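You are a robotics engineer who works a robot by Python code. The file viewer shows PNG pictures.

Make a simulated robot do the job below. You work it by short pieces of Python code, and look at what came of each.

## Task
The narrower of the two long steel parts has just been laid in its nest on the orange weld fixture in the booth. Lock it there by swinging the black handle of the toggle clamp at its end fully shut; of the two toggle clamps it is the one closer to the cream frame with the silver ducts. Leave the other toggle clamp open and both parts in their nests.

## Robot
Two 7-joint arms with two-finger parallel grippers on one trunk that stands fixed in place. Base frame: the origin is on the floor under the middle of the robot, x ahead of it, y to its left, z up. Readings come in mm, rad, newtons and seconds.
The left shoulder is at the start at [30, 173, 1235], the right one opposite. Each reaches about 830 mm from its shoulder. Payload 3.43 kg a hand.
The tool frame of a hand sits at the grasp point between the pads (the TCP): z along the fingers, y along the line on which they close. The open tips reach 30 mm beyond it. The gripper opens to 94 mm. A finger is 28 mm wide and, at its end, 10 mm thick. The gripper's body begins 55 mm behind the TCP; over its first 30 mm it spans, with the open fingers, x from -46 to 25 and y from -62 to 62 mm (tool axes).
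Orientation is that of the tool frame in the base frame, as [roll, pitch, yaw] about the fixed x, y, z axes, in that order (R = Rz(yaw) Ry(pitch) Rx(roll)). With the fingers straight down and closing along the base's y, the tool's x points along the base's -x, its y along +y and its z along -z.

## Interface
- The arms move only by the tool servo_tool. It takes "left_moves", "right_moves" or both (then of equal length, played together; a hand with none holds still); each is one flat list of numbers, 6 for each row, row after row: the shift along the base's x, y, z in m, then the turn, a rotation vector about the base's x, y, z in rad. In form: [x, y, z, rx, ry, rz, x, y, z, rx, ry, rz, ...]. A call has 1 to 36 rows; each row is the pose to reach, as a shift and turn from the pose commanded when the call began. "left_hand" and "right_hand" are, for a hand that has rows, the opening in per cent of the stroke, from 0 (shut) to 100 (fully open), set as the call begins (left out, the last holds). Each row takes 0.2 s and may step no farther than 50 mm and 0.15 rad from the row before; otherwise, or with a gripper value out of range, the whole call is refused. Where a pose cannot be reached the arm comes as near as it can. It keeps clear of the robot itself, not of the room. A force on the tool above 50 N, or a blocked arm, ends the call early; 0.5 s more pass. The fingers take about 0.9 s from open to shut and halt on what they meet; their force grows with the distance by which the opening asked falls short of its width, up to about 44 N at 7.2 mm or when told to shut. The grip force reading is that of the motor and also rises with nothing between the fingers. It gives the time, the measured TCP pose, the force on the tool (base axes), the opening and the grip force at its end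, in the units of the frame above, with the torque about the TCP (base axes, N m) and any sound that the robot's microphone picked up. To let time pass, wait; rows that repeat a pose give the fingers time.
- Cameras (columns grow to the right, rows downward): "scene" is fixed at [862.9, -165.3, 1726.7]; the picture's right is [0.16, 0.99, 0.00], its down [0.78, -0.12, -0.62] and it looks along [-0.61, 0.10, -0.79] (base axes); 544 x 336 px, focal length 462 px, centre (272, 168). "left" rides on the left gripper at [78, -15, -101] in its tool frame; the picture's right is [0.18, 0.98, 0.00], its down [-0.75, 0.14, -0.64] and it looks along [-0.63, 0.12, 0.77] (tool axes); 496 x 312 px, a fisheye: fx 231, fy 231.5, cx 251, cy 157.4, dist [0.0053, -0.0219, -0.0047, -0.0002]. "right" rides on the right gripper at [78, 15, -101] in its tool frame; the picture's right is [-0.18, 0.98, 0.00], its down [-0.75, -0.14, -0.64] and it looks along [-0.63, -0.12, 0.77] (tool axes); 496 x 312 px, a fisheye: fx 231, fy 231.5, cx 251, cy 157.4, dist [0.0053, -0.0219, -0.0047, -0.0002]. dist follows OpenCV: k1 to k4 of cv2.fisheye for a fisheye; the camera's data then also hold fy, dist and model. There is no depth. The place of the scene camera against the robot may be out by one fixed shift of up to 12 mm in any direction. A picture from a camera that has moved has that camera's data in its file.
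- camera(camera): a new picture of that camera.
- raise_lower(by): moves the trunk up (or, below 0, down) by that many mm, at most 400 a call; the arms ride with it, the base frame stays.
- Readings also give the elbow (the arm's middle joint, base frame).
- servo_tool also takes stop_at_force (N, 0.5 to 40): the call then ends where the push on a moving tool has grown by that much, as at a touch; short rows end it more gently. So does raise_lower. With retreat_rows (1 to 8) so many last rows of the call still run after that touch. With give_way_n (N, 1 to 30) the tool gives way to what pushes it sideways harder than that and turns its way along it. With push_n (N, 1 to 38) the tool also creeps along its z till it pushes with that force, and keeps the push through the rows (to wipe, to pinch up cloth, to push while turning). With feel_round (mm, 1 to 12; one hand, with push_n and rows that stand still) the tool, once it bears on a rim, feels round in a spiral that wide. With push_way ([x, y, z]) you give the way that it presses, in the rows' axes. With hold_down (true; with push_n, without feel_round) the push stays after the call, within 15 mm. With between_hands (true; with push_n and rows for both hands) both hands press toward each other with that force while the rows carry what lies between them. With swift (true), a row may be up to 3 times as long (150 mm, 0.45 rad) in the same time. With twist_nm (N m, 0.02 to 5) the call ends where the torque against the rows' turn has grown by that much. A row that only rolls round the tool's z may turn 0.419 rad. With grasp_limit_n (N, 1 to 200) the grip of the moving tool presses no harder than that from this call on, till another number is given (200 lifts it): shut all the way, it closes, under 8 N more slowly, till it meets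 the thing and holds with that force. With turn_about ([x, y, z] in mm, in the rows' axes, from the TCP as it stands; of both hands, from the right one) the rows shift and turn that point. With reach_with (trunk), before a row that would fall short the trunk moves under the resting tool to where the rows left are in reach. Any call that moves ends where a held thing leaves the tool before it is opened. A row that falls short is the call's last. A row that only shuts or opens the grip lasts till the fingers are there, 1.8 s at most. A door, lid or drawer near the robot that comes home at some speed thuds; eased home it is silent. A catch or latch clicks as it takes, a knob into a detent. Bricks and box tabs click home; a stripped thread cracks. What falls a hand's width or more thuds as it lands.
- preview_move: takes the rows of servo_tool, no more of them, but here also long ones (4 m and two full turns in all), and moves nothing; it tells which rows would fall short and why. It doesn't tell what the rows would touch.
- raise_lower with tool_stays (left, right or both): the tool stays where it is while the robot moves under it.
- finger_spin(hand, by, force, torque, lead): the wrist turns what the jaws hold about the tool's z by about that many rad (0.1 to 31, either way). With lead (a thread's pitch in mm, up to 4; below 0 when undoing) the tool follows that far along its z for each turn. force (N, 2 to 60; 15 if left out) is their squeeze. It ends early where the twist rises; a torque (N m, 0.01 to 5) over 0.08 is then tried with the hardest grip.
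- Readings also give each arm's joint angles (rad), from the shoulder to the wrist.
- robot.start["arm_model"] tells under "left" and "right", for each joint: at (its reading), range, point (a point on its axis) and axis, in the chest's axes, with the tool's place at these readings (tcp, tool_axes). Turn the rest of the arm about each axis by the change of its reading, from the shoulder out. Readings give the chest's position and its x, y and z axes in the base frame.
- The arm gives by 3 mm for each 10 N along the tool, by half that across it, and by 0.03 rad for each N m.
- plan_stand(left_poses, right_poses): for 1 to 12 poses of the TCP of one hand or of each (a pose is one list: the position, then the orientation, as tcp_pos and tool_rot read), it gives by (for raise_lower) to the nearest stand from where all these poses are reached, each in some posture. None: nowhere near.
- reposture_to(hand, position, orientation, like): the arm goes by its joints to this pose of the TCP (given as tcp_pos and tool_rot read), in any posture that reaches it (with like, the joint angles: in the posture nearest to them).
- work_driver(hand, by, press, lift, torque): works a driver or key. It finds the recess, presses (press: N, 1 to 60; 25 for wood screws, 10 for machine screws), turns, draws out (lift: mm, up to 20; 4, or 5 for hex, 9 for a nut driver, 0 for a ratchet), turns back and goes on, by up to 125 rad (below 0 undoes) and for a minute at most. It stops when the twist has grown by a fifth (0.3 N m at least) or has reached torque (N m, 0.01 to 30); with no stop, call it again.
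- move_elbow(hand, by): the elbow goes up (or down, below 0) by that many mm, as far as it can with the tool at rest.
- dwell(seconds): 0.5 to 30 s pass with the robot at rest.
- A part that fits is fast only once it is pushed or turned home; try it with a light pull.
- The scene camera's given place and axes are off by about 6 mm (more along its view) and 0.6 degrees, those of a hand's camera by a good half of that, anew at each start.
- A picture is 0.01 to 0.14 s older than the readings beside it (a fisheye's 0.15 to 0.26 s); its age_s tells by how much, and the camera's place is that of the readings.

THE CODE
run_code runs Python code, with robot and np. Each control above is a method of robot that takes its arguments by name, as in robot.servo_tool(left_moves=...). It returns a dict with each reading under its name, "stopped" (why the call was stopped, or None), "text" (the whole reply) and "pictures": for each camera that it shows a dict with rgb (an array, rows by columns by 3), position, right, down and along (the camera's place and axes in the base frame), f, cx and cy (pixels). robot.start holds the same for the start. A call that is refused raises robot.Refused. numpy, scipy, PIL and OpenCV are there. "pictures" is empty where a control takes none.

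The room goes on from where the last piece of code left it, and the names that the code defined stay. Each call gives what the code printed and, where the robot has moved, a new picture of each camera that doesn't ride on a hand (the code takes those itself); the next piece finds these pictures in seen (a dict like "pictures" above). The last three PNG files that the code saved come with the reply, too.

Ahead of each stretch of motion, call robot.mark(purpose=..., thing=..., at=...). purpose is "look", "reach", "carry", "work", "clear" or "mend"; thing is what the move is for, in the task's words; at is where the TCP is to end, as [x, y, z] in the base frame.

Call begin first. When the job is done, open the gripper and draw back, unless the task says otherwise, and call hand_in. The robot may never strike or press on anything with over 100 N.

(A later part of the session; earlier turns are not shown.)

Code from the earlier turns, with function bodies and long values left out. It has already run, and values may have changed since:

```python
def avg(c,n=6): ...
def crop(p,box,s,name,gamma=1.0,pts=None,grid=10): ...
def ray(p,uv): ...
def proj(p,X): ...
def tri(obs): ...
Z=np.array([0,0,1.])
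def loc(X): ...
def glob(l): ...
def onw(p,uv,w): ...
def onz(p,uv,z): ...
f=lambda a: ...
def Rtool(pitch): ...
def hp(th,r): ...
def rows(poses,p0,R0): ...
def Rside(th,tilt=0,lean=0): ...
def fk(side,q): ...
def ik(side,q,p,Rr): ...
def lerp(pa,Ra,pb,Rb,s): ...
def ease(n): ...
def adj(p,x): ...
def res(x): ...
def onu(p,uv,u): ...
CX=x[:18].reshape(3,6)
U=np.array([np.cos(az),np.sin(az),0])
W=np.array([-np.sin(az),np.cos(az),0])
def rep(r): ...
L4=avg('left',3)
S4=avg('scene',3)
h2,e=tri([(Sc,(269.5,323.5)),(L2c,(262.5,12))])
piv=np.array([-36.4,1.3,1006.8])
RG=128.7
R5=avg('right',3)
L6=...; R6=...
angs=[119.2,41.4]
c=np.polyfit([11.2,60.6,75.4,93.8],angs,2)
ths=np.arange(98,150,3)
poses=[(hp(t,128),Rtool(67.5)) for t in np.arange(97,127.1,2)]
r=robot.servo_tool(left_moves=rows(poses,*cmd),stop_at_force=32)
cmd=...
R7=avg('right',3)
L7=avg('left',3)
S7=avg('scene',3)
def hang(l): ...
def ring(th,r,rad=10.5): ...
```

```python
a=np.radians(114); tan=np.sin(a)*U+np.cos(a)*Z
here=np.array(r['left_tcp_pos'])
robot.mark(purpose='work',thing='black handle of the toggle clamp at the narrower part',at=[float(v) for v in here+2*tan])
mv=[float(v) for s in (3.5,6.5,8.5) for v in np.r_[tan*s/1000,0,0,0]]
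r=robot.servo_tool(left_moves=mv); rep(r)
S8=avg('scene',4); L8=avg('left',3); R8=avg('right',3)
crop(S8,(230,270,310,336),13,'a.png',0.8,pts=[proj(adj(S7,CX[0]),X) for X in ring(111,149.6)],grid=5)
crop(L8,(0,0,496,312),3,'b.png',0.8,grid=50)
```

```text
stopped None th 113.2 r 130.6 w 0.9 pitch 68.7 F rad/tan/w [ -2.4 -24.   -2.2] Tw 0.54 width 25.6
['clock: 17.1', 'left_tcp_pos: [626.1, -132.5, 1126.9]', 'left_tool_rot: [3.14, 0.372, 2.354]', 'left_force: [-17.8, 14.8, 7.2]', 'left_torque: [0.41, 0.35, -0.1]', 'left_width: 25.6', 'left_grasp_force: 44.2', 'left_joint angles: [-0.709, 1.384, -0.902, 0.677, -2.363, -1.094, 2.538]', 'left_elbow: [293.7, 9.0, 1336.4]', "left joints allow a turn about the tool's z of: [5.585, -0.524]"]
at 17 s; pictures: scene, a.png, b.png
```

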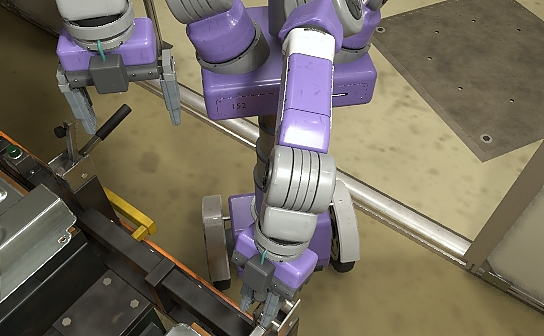

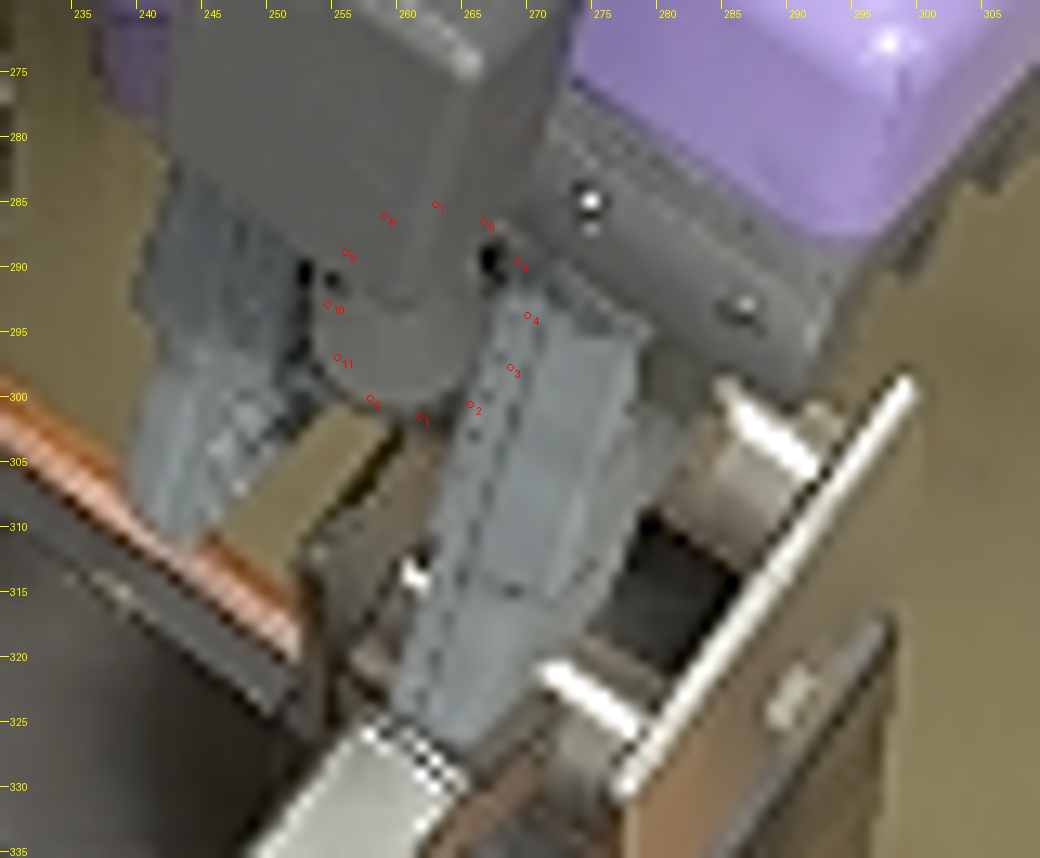

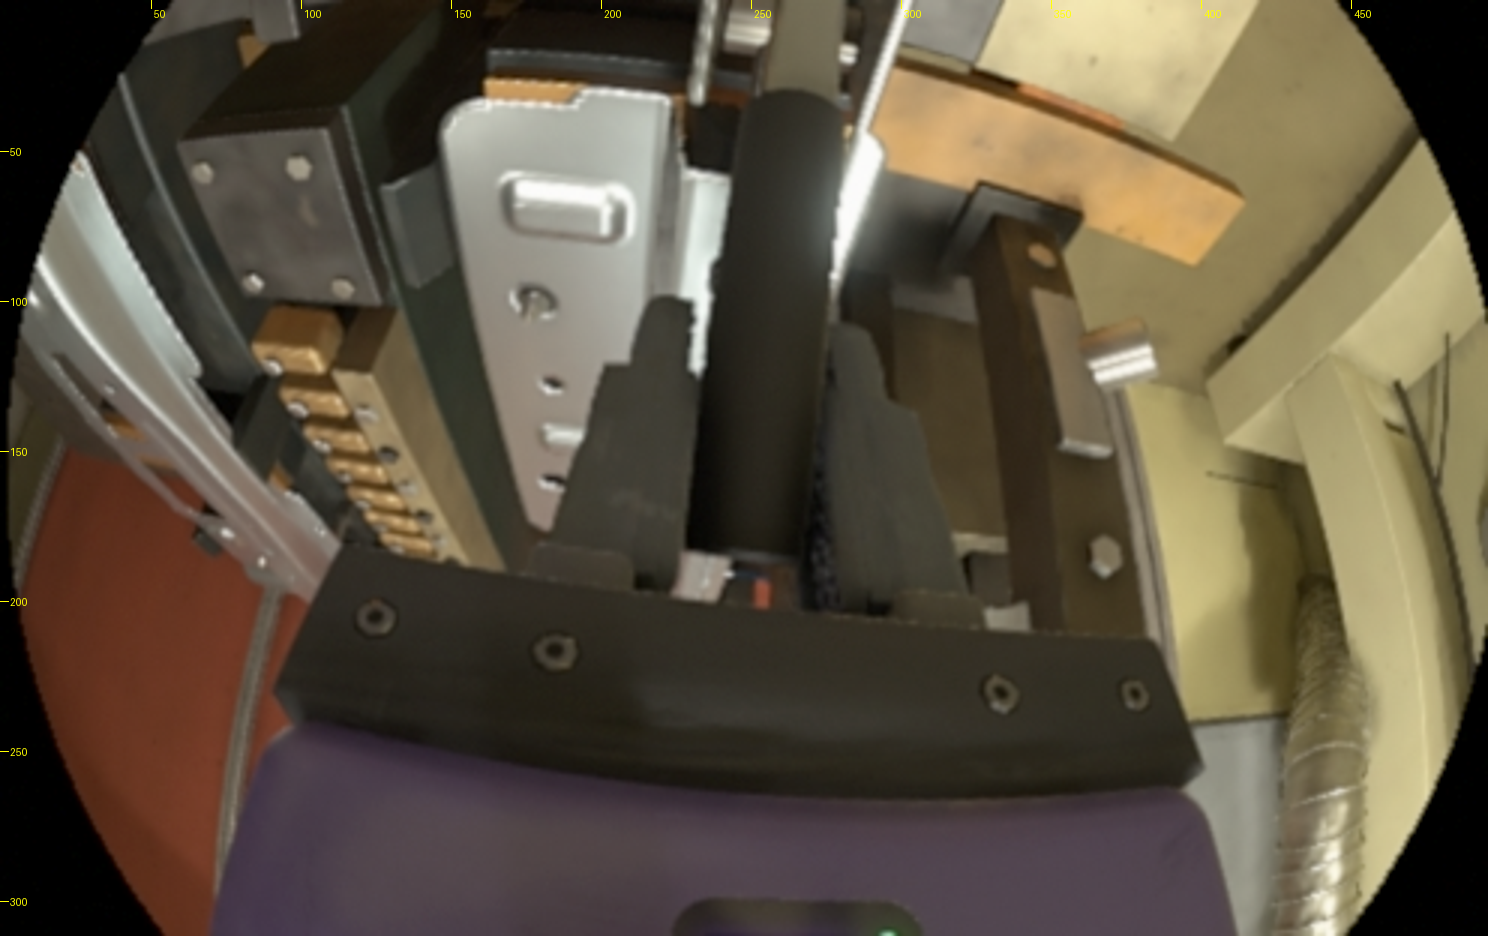

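```python
zt=Rtool(67.5).as_matrix()[:,2]
b=-tan*8.0
end=b-zt*115-U*50+W*15; C=b-zt*75
sh=[b,b,b]+[(1-s)**2*b+2*s*(1-s)*C+s*s*end for s in ease(8)]
mv=[float(v) for p in sh for v in np.r_[p/1000,0,0,0]]
pv=robot.preview_move(left_moves=mv); print(pv['text'])
if not pv.get('left hand would fall short'):
    robot.mark(purpose='clear',thing='black handle of the toggle clamp at the narrower part',at=[float(v) for v in here+end-b])
    r=robot.servo_tool(left_moves=mv,left_hand=100); rep(r)
    S9=avg('scene',4); L9=avg('left',3); R9=avg('right',3)
    crop(S9,(230,270,310,336),13,'a.png',0.8,pts=[proj(adj(S7,CX[0]),X) for X in ring(111,149.6)],grid=5)
    crop(L9,(0,0,496,312),3,'b.png',0.8,grid=50)
    crop(R9,(0,0,496,312),3,'c.png',0.9,grid=50)
```

```text
every row is in reach
stopped None th 79.6 r 227.0 w 16.1 pitch 67.4 F rad/tan/w [ 0.  -0.1  0.6] Tw 0.03 width 94.0
['clock: 19.7', 'left_tcp_pos: [571.6, -56.2, 1230.0]', 'left_tool_rot: [-3.141, 0.394, 2.357]', 'left_force: [0.3, 0.5, 0.0]', 'left_torque: [0.01, 0.03, 0.01]', 'left_width: 94.0', 'left_grasp_force: 0.0', 'left_joint angles: [-0.93, 0.991, -0.997, 1.223, -2.396, -1.052, 2.313]', 'left_elbow: [220.1, 32.2, 1457.2]', "left joints allow a turn about the tool's z of: [5.411, -0.873]"]
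at 20 s; pictures: scene, a.png, b.png, c.png
```

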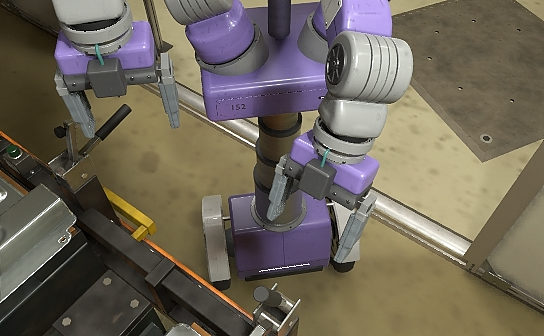

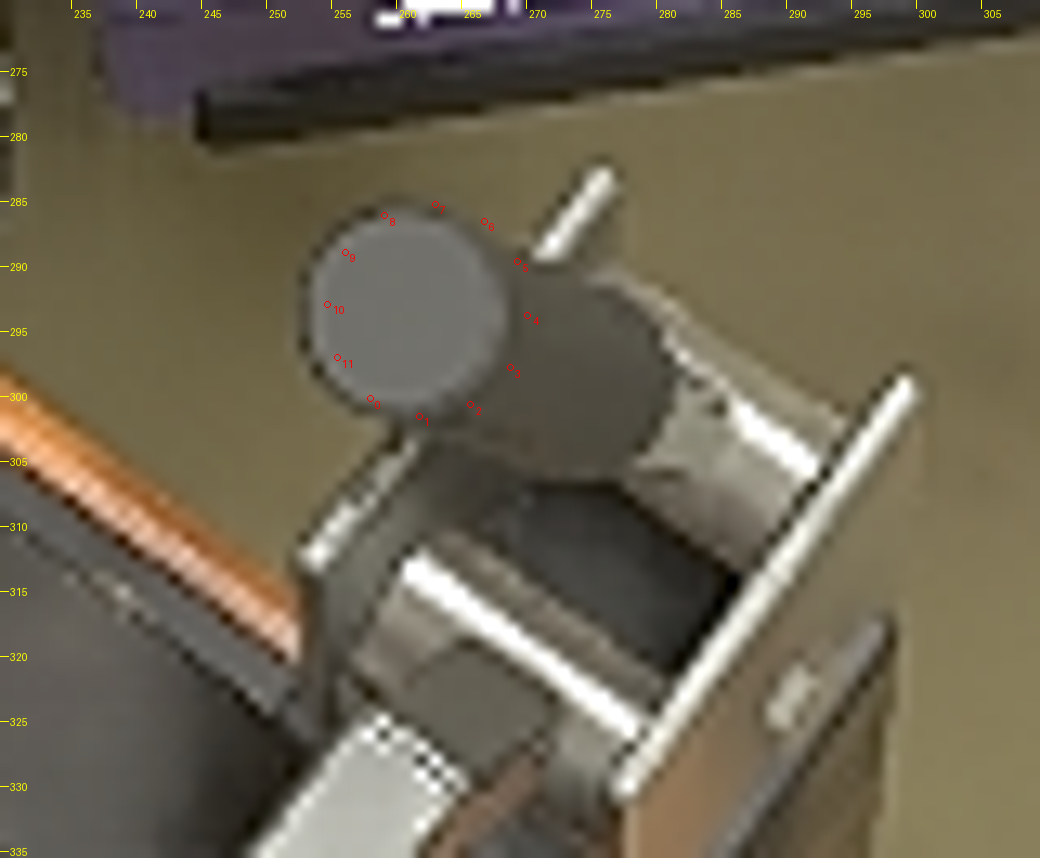

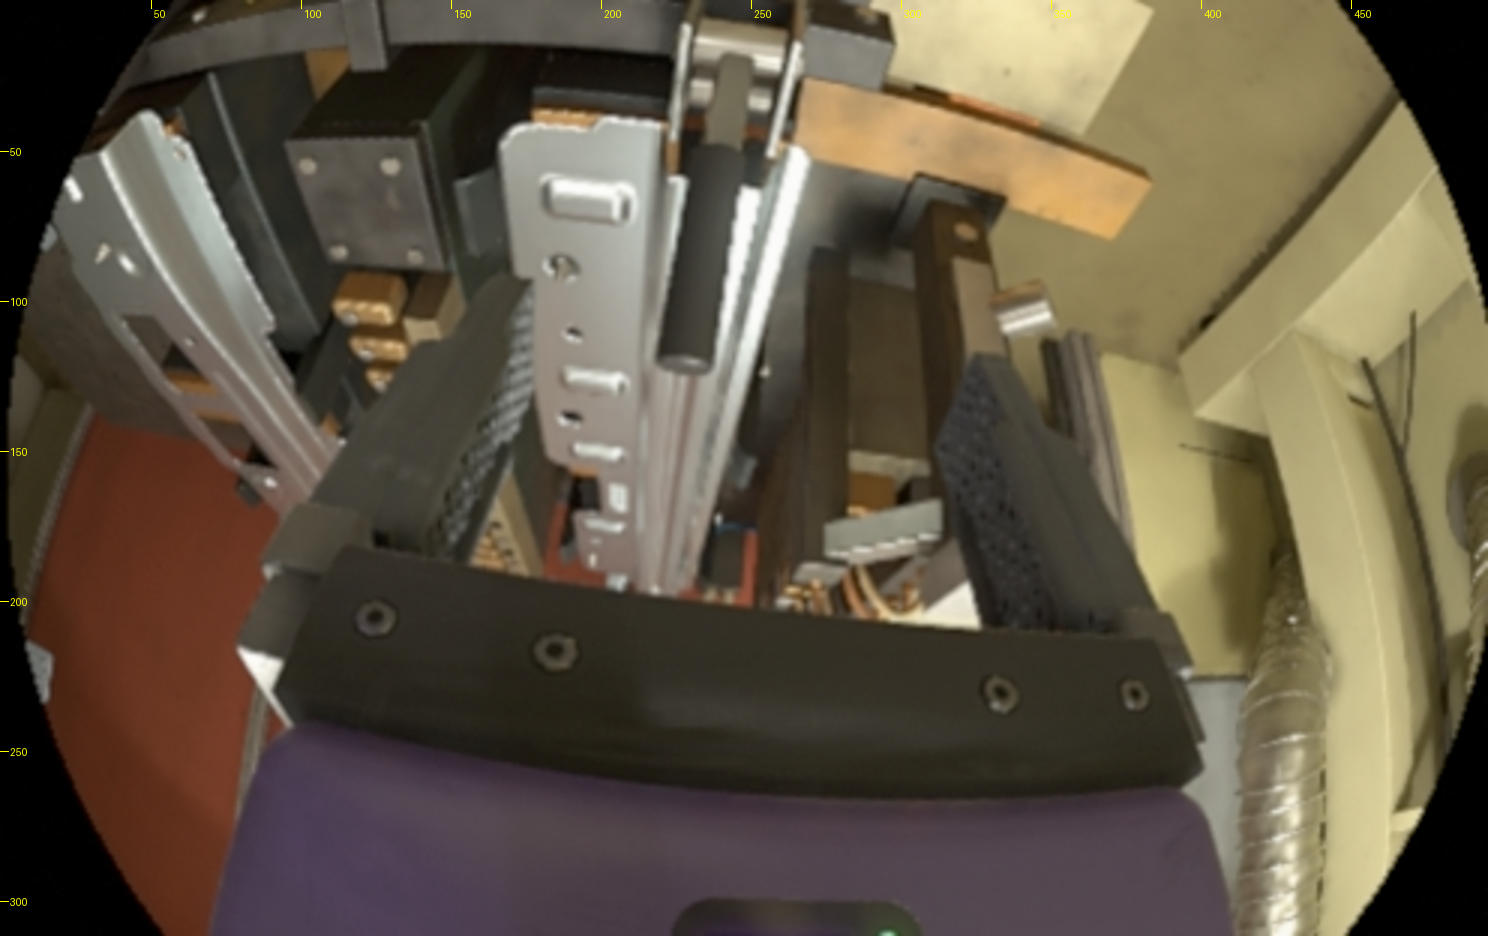

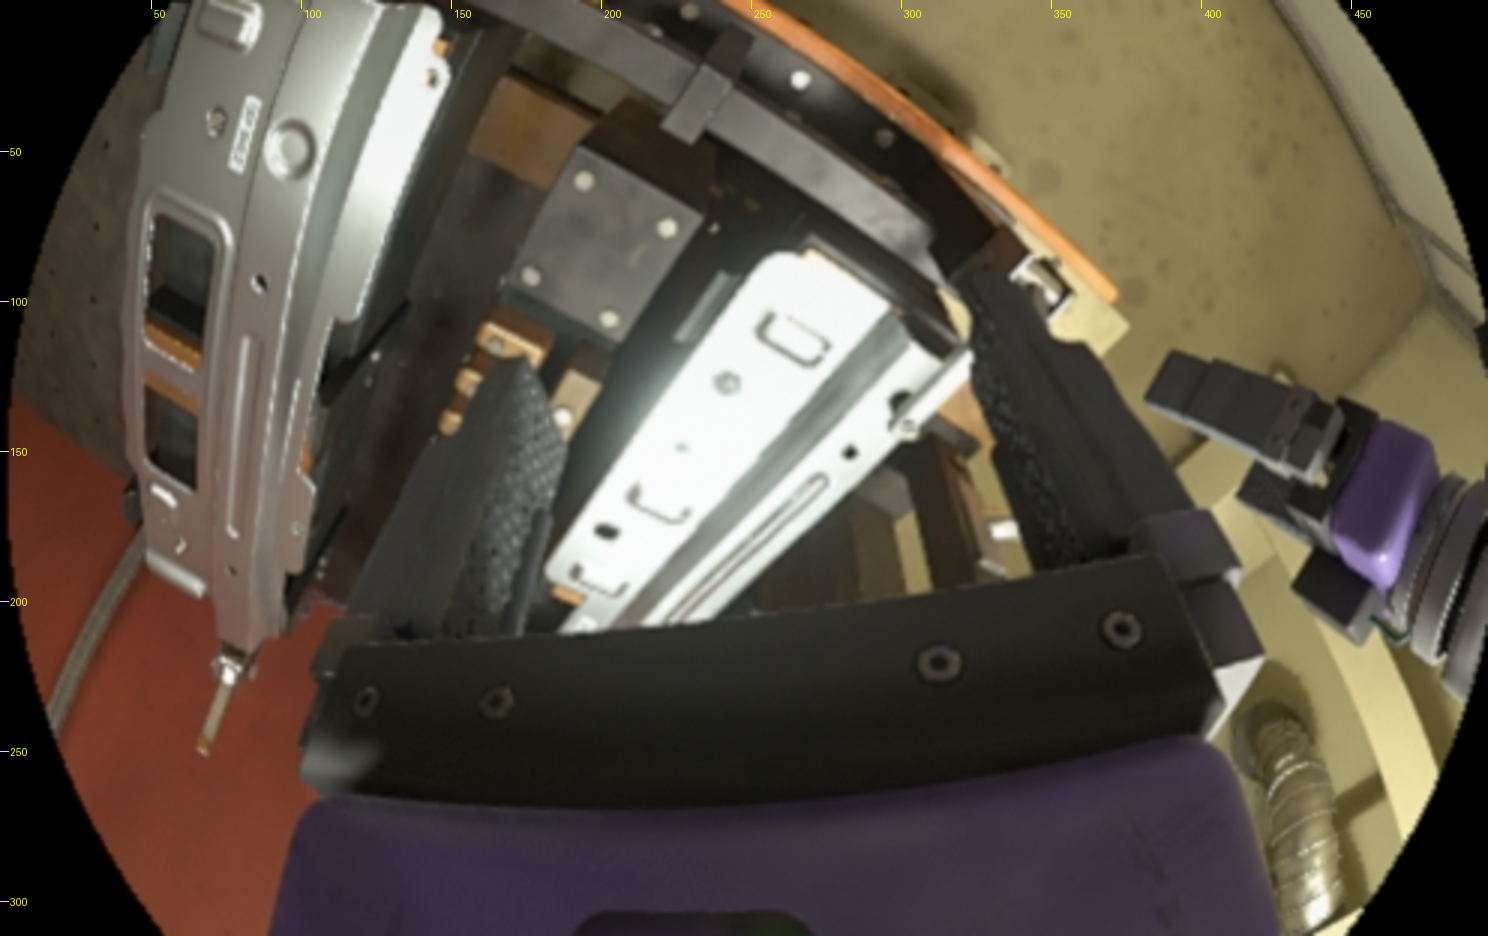

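Request:
hand_in()

```text
Handed in.
```

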